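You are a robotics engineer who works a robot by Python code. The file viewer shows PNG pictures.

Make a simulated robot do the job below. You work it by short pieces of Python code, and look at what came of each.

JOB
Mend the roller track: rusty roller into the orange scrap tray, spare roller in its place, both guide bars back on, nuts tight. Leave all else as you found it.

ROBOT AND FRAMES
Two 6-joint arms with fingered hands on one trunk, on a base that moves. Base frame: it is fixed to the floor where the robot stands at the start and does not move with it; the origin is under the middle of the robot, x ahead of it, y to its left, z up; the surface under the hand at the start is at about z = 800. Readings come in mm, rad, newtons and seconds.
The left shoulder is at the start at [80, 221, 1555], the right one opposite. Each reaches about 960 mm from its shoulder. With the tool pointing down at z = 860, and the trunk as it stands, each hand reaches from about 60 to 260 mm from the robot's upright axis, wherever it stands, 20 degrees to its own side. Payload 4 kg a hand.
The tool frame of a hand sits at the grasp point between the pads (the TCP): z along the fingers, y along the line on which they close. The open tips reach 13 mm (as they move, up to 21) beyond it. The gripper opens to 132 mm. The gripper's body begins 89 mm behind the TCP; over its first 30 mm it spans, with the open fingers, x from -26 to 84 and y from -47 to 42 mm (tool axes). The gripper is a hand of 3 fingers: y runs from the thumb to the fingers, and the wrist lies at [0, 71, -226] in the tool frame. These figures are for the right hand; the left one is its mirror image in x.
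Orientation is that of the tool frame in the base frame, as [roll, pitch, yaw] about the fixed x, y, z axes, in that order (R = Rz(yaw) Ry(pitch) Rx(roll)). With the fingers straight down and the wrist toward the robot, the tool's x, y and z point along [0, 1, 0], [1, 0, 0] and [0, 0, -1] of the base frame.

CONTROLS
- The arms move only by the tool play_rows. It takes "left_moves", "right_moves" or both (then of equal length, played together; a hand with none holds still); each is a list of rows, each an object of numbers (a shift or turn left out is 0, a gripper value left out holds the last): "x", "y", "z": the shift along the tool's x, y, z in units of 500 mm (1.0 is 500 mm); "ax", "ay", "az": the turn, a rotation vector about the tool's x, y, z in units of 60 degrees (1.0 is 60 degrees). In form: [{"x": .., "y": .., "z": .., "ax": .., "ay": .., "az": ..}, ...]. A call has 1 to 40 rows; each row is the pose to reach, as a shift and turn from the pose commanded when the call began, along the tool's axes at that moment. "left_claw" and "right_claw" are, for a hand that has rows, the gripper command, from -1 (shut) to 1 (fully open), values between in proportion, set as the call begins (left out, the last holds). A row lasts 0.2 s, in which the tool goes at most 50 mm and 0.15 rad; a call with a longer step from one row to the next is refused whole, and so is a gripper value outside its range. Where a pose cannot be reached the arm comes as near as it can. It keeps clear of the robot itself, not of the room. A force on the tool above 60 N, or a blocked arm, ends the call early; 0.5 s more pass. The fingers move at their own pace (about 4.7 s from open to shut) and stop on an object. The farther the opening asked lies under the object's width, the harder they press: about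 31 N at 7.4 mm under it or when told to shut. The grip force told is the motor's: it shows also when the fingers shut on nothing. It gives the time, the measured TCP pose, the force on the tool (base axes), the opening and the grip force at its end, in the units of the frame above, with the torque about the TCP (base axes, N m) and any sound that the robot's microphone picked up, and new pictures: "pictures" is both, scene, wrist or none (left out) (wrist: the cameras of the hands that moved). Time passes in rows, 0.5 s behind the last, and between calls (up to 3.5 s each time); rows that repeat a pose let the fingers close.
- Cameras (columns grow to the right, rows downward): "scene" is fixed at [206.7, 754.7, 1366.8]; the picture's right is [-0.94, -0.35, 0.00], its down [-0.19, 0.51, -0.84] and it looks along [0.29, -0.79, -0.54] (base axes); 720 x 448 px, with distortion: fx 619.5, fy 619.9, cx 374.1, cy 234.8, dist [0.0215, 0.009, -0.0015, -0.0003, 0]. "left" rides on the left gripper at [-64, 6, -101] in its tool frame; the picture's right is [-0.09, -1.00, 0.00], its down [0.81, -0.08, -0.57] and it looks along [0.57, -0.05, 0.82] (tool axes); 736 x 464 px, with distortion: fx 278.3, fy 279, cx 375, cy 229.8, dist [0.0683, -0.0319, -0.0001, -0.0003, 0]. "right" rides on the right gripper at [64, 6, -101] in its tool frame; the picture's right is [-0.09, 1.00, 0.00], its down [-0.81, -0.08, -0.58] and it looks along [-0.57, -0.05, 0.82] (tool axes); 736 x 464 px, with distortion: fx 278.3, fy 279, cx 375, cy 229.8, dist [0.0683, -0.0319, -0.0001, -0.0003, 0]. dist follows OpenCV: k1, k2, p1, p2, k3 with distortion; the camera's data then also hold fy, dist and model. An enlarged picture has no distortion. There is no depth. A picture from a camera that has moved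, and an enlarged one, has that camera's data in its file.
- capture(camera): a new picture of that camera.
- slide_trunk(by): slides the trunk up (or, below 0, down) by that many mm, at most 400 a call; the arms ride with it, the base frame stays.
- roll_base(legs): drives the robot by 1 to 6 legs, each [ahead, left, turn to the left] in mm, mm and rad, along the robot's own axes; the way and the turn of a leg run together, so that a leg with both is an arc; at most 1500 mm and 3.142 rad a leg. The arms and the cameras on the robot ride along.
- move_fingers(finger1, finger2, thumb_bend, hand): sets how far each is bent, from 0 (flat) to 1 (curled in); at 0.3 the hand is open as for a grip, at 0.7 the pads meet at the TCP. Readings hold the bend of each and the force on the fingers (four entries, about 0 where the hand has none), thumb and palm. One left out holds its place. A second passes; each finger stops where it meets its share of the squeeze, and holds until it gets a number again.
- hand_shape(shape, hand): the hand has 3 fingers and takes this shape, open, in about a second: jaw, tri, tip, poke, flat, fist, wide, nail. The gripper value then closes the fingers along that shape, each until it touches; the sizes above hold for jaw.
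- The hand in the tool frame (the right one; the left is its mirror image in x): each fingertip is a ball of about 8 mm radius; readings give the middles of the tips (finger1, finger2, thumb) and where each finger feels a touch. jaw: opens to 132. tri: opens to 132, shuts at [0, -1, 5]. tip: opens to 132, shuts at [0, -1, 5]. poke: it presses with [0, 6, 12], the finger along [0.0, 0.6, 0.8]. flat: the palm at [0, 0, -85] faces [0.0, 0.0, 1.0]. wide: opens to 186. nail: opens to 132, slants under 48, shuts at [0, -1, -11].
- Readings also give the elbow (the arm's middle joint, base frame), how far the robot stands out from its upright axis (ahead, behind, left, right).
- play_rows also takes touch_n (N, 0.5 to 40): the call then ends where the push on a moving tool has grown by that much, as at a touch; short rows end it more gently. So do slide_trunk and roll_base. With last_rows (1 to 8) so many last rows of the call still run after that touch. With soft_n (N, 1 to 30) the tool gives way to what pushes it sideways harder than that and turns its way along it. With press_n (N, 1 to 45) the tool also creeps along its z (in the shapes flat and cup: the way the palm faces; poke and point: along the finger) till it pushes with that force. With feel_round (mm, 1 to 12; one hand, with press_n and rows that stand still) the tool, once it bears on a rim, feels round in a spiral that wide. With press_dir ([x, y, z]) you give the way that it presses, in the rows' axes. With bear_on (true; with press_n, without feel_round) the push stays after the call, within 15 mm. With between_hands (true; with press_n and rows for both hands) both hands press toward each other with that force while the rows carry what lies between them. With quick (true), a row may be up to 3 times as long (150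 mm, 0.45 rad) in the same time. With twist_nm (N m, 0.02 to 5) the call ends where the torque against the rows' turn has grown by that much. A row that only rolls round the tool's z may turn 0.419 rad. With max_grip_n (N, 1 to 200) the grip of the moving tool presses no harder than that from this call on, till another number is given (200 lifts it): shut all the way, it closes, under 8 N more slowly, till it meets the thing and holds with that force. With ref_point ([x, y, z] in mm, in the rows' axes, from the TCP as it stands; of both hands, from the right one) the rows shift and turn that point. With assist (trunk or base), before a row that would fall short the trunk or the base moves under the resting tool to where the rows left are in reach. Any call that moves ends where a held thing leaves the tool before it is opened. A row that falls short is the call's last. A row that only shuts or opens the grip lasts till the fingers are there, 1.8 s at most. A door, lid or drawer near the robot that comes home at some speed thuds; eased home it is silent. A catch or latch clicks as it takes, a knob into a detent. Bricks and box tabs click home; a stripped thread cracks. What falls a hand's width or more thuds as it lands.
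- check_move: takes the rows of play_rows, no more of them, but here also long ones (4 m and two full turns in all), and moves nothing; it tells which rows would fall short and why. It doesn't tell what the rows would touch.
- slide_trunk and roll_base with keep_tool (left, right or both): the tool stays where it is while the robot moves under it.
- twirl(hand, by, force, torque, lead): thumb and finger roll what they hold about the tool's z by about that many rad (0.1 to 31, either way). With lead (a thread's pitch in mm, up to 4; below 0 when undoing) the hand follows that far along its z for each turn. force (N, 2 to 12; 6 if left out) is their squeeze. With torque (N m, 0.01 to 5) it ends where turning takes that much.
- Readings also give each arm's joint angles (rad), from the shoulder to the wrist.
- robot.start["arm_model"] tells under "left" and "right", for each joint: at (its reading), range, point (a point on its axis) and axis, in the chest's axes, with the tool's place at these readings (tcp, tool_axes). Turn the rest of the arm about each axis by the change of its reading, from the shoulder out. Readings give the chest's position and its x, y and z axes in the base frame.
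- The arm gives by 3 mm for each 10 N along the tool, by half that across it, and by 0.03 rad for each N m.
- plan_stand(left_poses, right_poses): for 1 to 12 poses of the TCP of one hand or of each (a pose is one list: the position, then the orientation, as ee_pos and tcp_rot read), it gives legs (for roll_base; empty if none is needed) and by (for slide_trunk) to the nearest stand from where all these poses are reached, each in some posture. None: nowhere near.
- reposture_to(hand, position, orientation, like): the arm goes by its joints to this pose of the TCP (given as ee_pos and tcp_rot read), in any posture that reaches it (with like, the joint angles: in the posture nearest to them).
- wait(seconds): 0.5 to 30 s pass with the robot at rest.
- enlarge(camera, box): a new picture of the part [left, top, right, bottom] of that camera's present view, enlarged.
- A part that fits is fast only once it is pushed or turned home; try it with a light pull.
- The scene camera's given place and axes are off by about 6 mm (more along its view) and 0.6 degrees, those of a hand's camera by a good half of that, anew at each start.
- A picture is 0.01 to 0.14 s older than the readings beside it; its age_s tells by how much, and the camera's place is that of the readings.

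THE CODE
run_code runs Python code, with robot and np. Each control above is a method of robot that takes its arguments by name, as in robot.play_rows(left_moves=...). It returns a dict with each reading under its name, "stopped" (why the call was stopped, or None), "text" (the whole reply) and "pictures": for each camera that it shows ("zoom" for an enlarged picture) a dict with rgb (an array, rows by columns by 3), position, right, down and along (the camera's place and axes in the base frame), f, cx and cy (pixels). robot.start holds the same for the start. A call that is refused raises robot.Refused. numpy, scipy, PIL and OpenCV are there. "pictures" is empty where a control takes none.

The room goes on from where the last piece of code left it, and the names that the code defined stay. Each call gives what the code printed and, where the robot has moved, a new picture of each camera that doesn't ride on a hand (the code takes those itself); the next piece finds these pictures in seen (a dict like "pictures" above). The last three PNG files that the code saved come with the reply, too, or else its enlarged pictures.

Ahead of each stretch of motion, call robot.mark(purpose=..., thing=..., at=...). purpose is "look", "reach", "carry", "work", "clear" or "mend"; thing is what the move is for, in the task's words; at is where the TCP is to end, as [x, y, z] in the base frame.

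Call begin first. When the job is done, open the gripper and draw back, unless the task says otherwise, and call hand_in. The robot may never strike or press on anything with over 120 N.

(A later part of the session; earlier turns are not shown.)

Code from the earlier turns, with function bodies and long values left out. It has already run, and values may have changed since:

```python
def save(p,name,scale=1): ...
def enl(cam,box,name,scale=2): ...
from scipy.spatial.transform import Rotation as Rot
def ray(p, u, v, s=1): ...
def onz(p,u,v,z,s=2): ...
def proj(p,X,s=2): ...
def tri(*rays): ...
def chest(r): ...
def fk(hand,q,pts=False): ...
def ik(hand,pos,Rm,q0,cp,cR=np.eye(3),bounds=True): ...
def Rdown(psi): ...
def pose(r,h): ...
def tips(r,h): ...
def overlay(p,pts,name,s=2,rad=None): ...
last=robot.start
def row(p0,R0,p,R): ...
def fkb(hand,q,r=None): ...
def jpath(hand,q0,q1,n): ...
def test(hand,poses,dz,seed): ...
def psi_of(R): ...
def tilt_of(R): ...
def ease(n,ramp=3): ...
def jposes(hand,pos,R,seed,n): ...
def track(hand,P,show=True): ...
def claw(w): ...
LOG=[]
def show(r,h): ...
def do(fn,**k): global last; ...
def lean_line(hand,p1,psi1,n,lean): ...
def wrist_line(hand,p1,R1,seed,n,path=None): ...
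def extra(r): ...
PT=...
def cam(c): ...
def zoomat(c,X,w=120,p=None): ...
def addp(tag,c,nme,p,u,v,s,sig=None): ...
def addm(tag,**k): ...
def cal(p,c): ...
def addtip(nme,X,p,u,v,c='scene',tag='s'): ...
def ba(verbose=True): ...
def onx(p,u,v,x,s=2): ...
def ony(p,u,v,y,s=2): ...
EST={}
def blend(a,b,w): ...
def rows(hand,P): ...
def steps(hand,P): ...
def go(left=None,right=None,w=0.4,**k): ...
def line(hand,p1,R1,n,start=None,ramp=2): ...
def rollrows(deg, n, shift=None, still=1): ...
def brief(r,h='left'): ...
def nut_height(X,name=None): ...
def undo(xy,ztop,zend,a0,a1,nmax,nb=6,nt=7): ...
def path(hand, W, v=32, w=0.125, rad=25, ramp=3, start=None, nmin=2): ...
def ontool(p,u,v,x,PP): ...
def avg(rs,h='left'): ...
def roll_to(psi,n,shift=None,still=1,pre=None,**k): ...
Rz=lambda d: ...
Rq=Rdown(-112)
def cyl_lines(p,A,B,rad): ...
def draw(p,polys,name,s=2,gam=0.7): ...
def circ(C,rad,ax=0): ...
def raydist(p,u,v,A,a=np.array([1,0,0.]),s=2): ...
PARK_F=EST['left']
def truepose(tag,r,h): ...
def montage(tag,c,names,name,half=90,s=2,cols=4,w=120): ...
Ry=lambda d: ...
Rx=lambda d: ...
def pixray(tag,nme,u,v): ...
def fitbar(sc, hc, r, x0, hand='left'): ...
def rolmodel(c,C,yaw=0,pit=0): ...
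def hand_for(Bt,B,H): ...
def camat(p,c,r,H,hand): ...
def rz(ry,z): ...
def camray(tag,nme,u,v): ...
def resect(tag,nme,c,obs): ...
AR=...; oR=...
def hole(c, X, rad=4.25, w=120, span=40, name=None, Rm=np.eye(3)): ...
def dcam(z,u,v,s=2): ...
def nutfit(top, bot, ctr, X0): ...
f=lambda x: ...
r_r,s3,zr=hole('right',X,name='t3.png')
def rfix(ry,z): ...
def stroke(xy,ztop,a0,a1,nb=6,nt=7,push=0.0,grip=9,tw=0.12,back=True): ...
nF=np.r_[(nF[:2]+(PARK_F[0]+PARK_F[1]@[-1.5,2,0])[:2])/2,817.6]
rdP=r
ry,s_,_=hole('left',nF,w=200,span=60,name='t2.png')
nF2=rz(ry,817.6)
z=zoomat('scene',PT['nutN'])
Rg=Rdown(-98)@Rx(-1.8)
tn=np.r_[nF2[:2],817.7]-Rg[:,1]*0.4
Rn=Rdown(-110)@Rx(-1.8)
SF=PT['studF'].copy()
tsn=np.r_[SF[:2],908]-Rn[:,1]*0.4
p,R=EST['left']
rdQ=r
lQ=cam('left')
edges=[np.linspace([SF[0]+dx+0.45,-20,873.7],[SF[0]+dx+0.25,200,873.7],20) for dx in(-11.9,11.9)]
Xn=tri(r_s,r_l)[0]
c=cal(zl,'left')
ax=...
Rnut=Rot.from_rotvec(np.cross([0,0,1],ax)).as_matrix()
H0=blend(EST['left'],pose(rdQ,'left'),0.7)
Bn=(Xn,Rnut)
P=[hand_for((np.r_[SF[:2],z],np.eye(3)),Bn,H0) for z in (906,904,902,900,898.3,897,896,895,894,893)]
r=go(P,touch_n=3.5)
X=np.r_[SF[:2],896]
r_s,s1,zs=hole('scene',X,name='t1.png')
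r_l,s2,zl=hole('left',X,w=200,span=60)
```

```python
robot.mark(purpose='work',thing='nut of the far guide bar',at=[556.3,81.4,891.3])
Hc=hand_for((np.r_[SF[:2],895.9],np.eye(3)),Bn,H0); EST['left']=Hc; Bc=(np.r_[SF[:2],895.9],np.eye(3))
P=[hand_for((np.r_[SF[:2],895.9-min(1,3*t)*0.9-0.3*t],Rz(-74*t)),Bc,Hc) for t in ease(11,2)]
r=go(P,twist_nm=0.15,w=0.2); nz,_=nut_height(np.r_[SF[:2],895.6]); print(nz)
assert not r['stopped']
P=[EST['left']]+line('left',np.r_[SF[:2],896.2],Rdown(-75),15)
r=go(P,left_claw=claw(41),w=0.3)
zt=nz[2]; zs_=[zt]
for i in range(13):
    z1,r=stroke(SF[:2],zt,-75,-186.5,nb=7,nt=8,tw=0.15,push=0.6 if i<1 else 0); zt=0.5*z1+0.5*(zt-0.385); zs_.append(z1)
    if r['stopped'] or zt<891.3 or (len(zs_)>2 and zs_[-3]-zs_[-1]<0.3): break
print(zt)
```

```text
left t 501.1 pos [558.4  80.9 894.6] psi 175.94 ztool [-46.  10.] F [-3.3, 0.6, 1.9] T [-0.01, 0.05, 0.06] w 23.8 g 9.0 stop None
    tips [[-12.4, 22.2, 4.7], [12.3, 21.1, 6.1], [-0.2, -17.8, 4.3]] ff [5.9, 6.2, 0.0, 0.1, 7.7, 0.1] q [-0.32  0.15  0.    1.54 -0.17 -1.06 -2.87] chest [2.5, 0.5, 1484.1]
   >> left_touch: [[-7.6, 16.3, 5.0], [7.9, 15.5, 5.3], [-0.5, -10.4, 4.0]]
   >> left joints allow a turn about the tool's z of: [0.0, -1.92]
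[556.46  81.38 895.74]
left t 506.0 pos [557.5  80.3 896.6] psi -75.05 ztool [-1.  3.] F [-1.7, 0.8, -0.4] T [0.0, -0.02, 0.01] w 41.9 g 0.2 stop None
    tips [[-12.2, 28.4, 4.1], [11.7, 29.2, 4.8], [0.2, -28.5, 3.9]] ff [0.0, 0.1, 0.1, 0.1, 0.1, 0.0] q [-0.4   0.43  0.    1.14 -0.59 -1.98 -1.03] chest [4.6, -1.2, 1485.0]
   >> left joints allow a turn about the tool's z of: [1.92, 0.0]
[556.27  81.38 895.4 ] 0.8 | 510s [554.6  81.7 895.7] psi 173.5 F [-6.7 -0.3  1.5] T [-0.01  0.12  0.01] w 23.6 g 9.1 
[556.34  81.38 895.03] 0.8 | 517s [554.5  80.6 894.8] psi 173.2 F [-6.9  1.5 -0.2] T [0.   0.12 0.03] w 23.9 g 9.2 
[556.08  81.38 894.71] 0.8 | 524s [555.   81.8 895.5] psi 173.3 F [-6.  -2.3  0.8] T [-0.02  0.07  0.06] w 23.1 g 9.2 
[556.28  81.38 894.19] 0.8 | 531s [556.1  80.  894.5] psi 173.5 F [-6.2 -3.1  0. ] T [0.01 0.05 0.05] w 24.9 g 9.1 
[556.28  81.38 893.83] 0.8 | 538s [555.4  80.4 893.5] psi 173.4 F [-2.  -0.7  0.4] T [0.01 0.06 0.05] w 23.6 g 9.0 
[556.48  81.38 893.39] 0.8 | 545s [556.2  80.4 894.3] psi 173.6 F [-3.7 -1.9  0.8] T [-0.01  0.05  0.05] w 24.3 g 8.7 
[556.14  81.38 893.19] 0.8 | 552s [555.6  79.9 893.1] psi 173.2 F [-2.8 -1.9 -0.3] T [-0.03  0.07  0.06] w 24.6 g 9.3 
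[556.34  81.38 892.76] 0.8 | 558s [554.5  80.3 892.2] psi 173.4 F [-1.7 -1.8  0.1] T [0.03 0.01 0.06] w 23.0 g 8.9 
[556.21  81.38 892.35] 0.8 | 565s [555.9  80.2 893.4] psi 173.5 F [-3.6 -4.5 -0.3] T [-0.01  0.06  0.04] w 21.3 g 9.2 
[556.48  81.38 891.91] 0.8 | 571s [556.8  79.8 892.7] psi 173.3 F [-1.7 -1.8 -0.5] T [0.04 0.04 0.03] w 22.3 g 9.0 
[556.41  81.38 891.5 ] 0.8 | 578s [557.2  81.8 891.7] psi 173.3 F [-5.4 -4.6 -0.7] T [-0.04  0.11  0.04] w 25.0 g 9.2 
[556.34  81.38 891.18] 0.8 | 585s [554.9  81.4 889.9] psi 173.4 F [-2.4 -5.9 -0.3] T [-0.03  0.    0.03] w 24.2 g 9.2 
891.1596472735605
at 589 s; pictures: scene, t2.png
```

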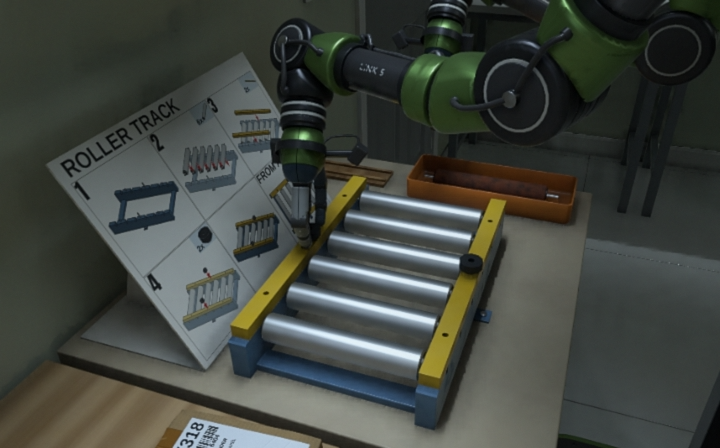

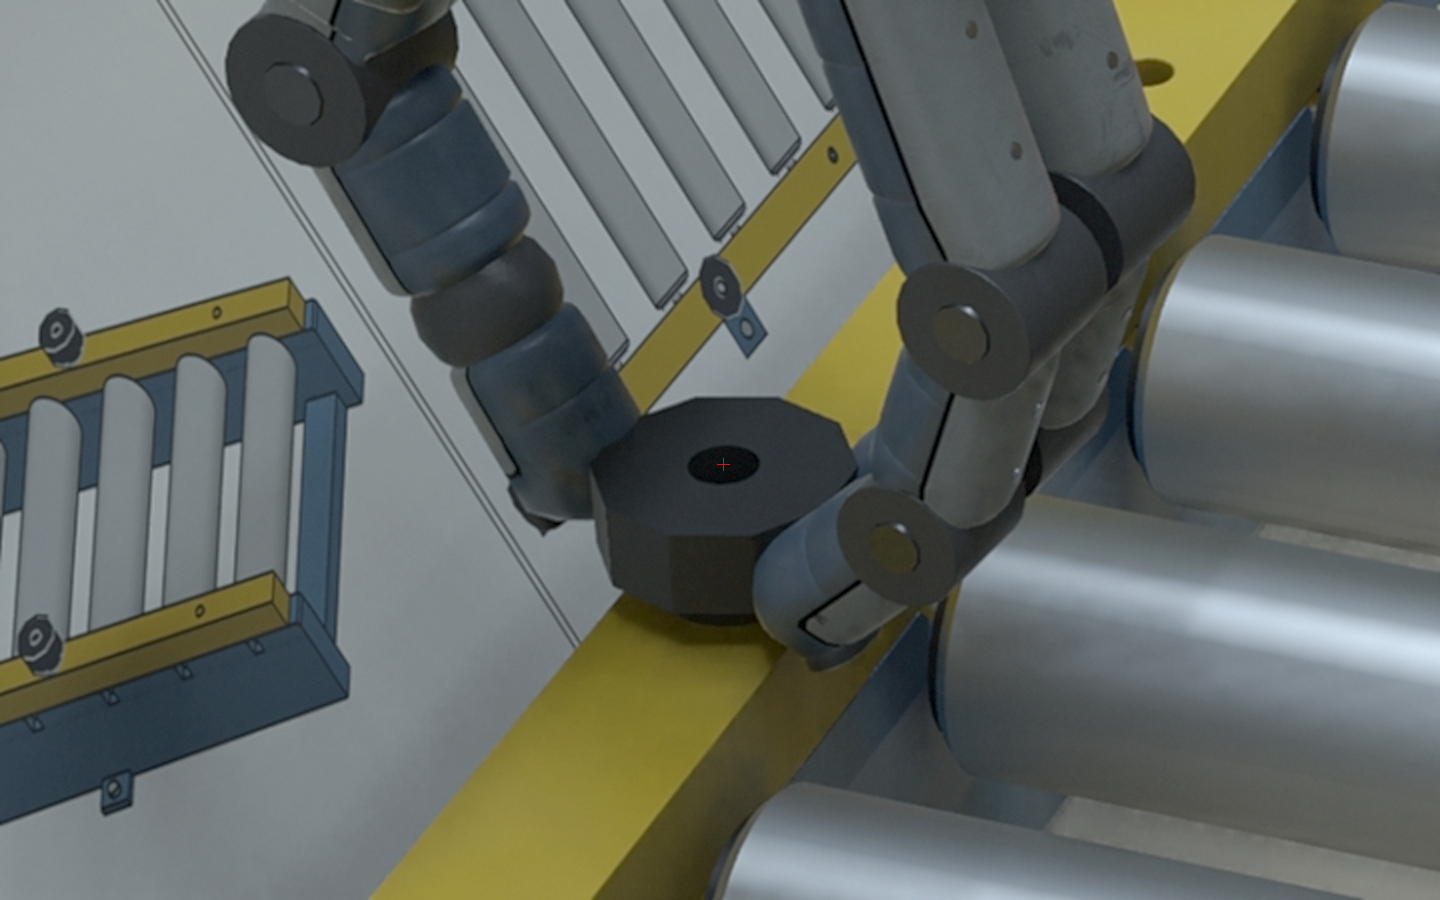

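```python
for i in range(2):
    z1,r=stroke(SF[:2],891.15,-75,-186.5,nt=16 if i==0 else 10,grip=22,tw=0.35,back=False); extra(r)
    if r['stopped'] or i==1: break
    roll_to(-125,5,left_claw=claw(41))
z=zoomat('left',PT['nutF'],240); overlay(cal(z,'left'),[],'t1.png',1)
```

```text
[556.14  81.38 890.91] 0.8 | 594s [556.2  81.3 890.8] psi 173.6 F [-3.7 -3.4  0.5] T [-0.01  0.06  0.16] w 24.6 g 22.1 
   >> left_touch: [[-8.1, 14.7, 5.3], [8.6, 13.0, 5.2], [-1.2, -15.0, 2.7]]
   >> left joints allow a turn about the tool's z of: [0.0, -1.92]
[556.01  81.38 890.8 ] 0.8 | 600s [555.9  82.4 892. ] psi -149.1 F [ 1.4 -1.   0.5] T [-0.05  0.05  0.2 ] w 23.4 g 21.9 stopped in row 6 (left hand): the torque grew by the amount asked; the commanded pose is now the measured one
   >> left_touch: [[-9.0, 13.9, 5.6], [8.5, 14.3, 5.0], [0.5, -13.6, 3.3]]
   >> left joints allow a turn about the tool's z of: [0.698, -1.396]
   >> stopped in row 6 (left hand): the torque grew by the amount asked; the commanded pose is now the measured one
at 600 s; pictures: scene, t2.png, t1.png
```

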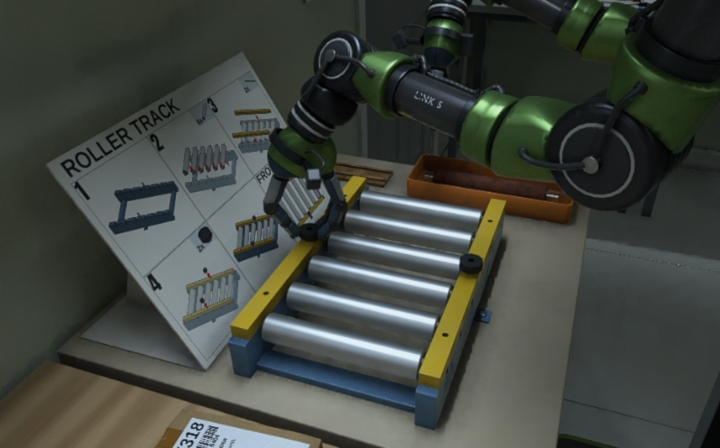

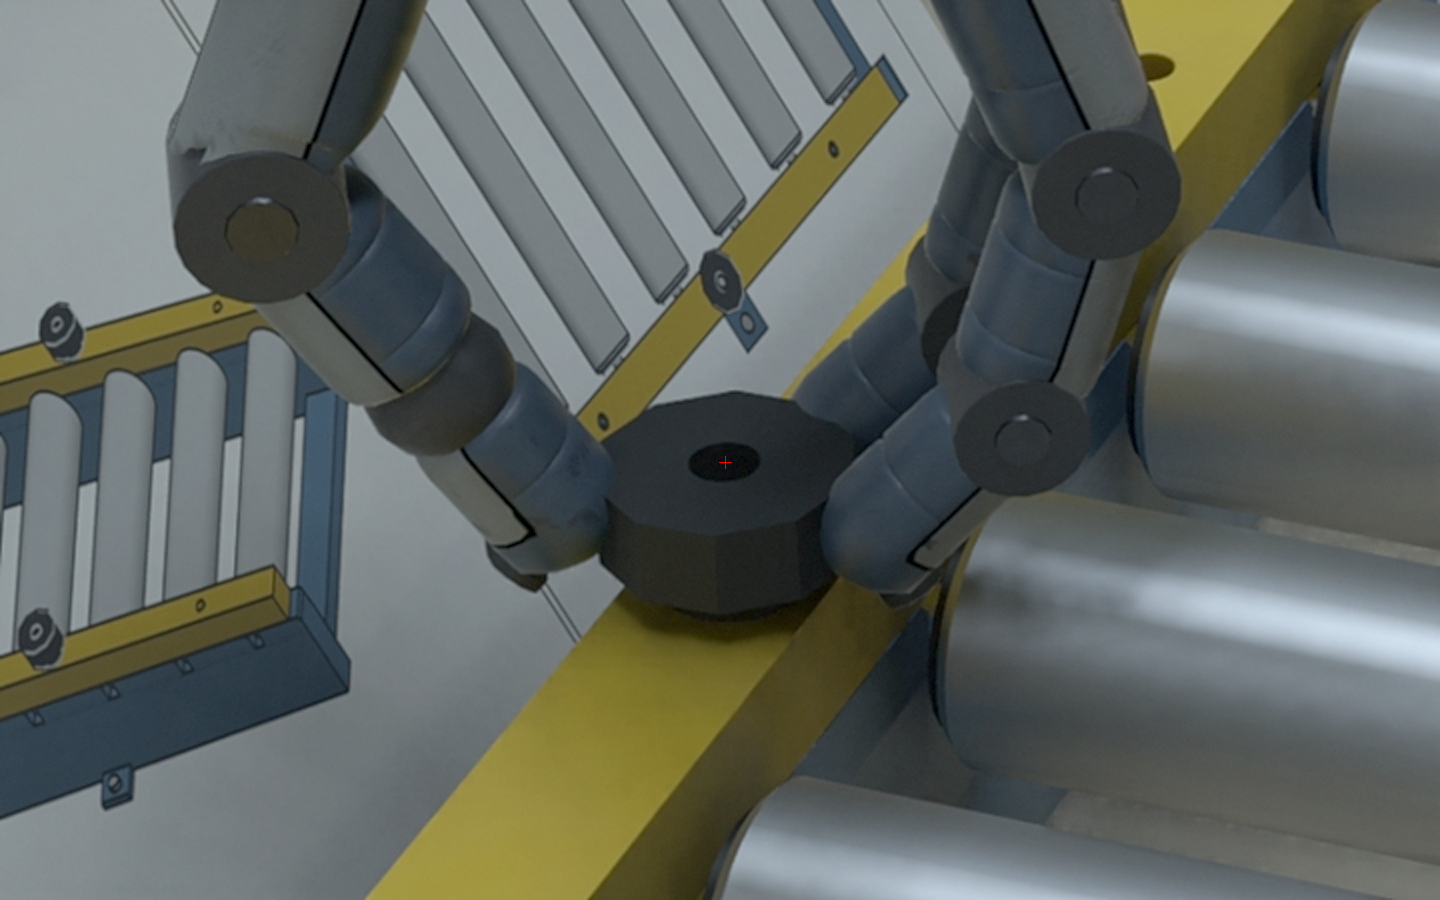

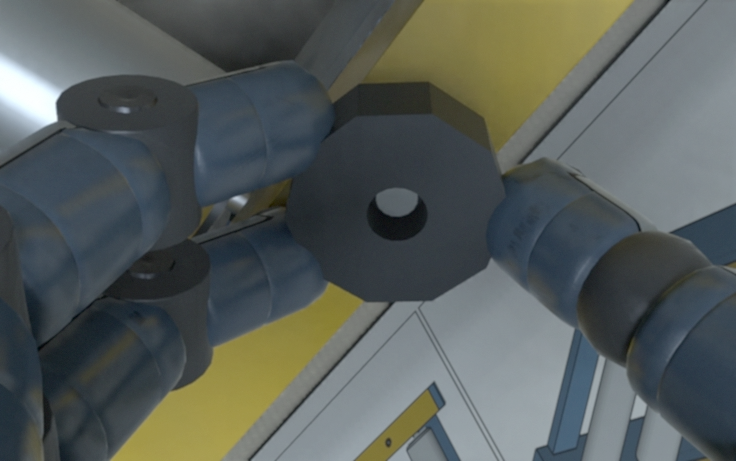

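```python
p,R=EST['left']
robot.mark(purpose='clear',thing='roller track',at=[500,170,1010])
P=[(p,R)]+path('left',[(p+[0,0,45],R),([500,170,1010],Rdown(-150))],rad=20,v=34); track('left',P)
r=go(P,left_claw=claw(75))
montage('s19','scene',['hFR','hFL','hNR','hNL','nutN','nutF','cFRi','cFLi','cNRi','cNRo','cNLi','cNLo'],'m1.png')
enl('scene',[200,140,600,440],'t1.png'); save(cam('right'),'r1.png',2)
print([l for x in LOG for l in x['text'].split('\n') if any(w in l.lower() for w in('sound','heard','thud','crack','click','micro'))])
```

```text
left min [-0.39  0.03  0.    1.47 -0.57 -1.51 -2.49  0.  ] max [-0.23  0.19  0.    2.02 -0.45 -1.26 -2.15  0.  ] maxstep 0.11311136251687048
left t 603.6 pos [ 500.5  168.9 1008.8] psi -149.93 ztool [ 1. -3.] F [0.1, -0.6, -0.3] T [-0.02, 0.02, -0.02] w 76.1 g 0.0 stop None
    tips [[-11.4, 45.3, 5.9], [12.0, 45.5, 4.5], [-0.4, -47.2, 5.4]] ff [0.0, 0.0, 0.0, 0.0, 0.0, 0.1] q [-0.24  0.02  0.    2.03 -0.46 -1.51 -2.48] chest [2.2, -0.0, 1484.0]
   >> left joints allow a turn about the tool's z of: [0.524, -0.873]
t1.png (450, 720, 3) 930.9 321.2 142.1
[]
at 604 s; pictures: scene, m1.png, t1.png, r1.png
```

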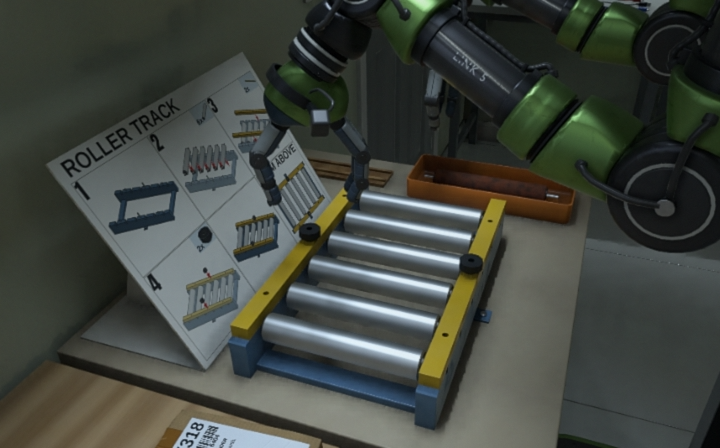

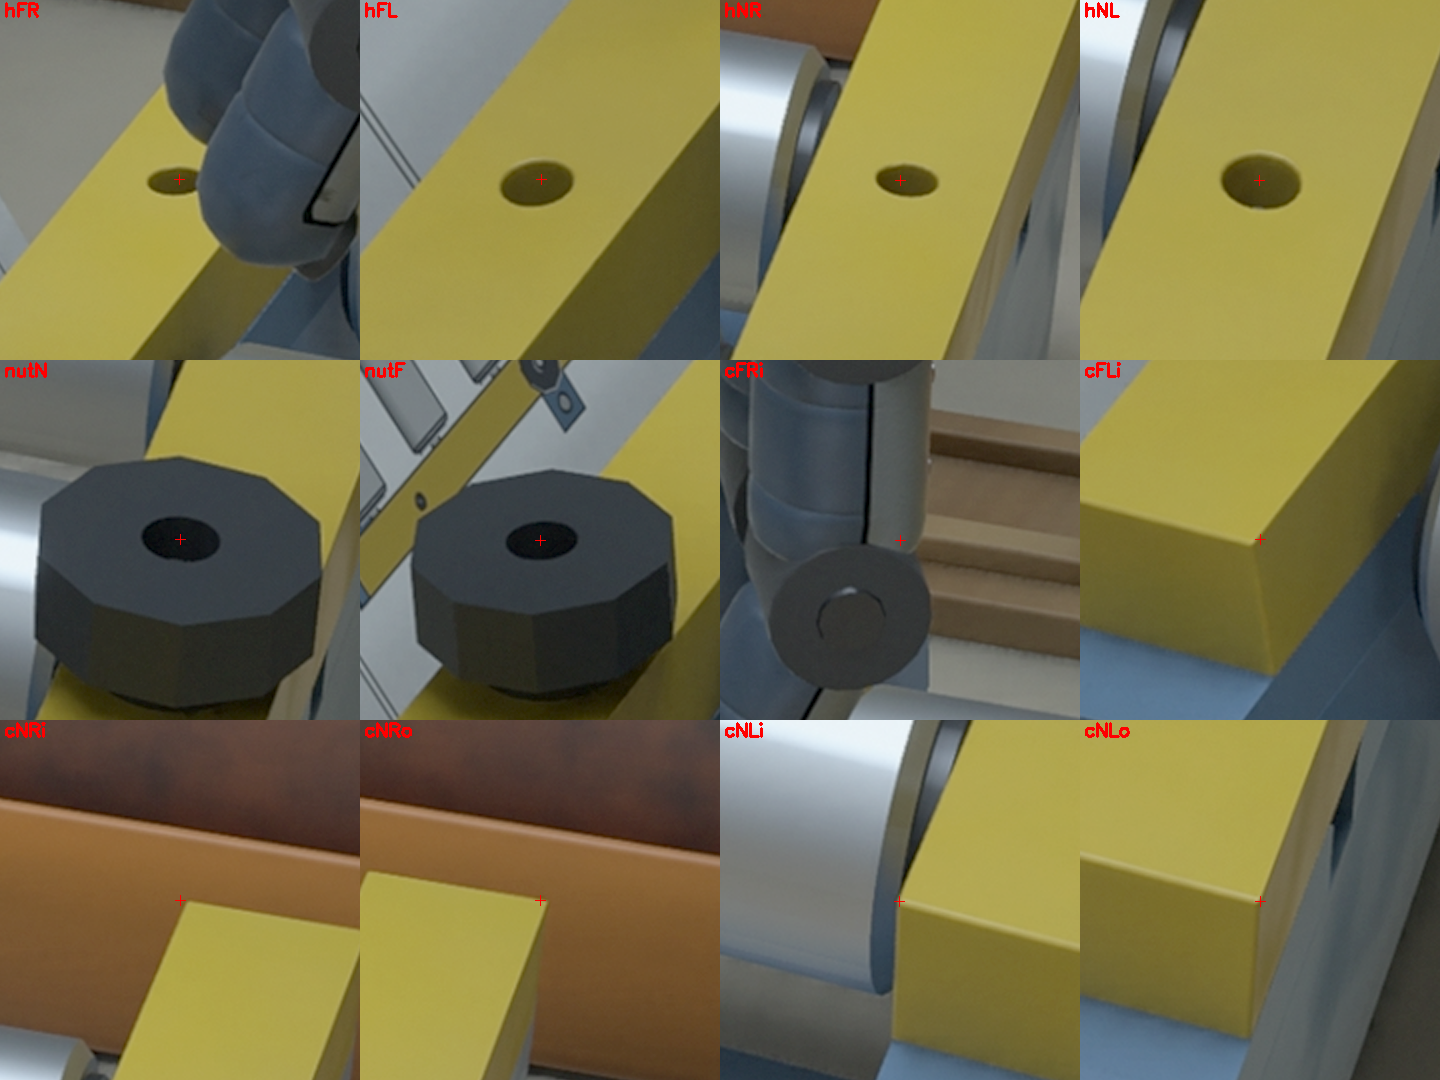

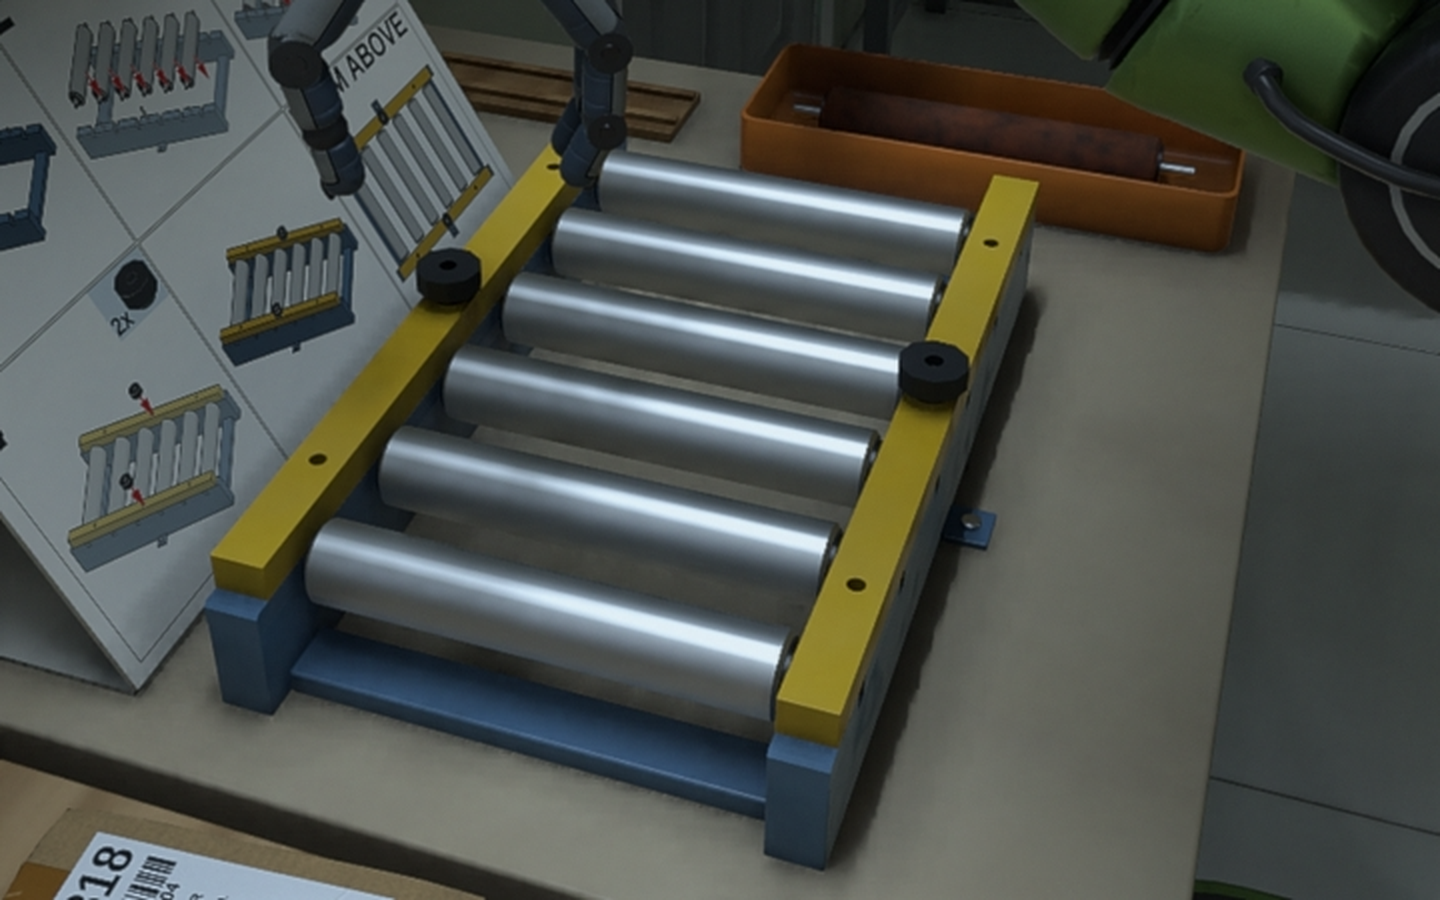

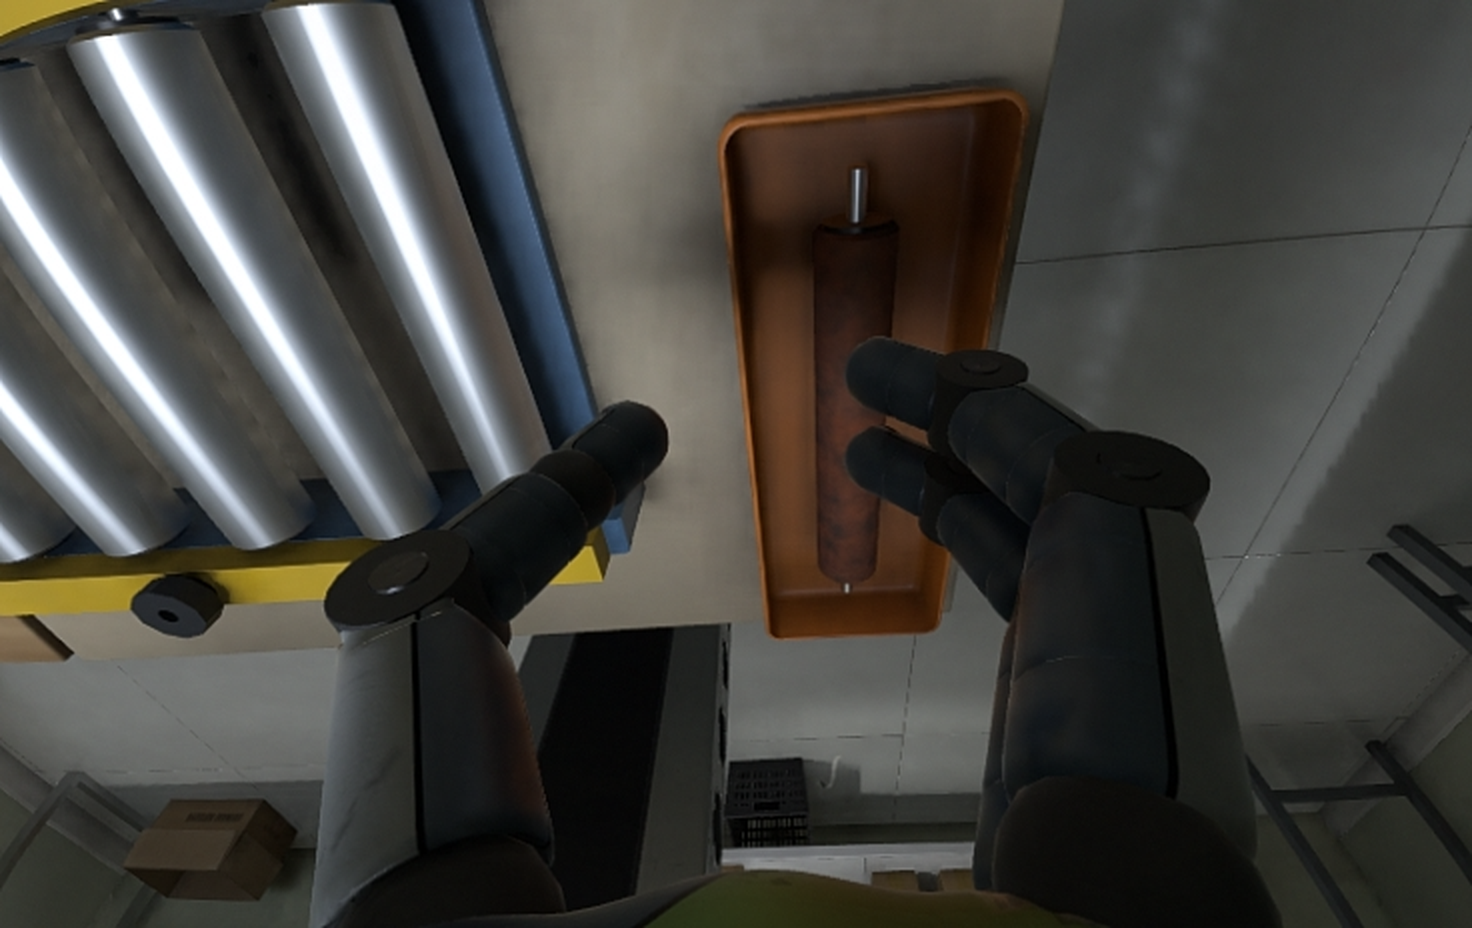

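Request:
hand_in()

```text
Handed in.
```

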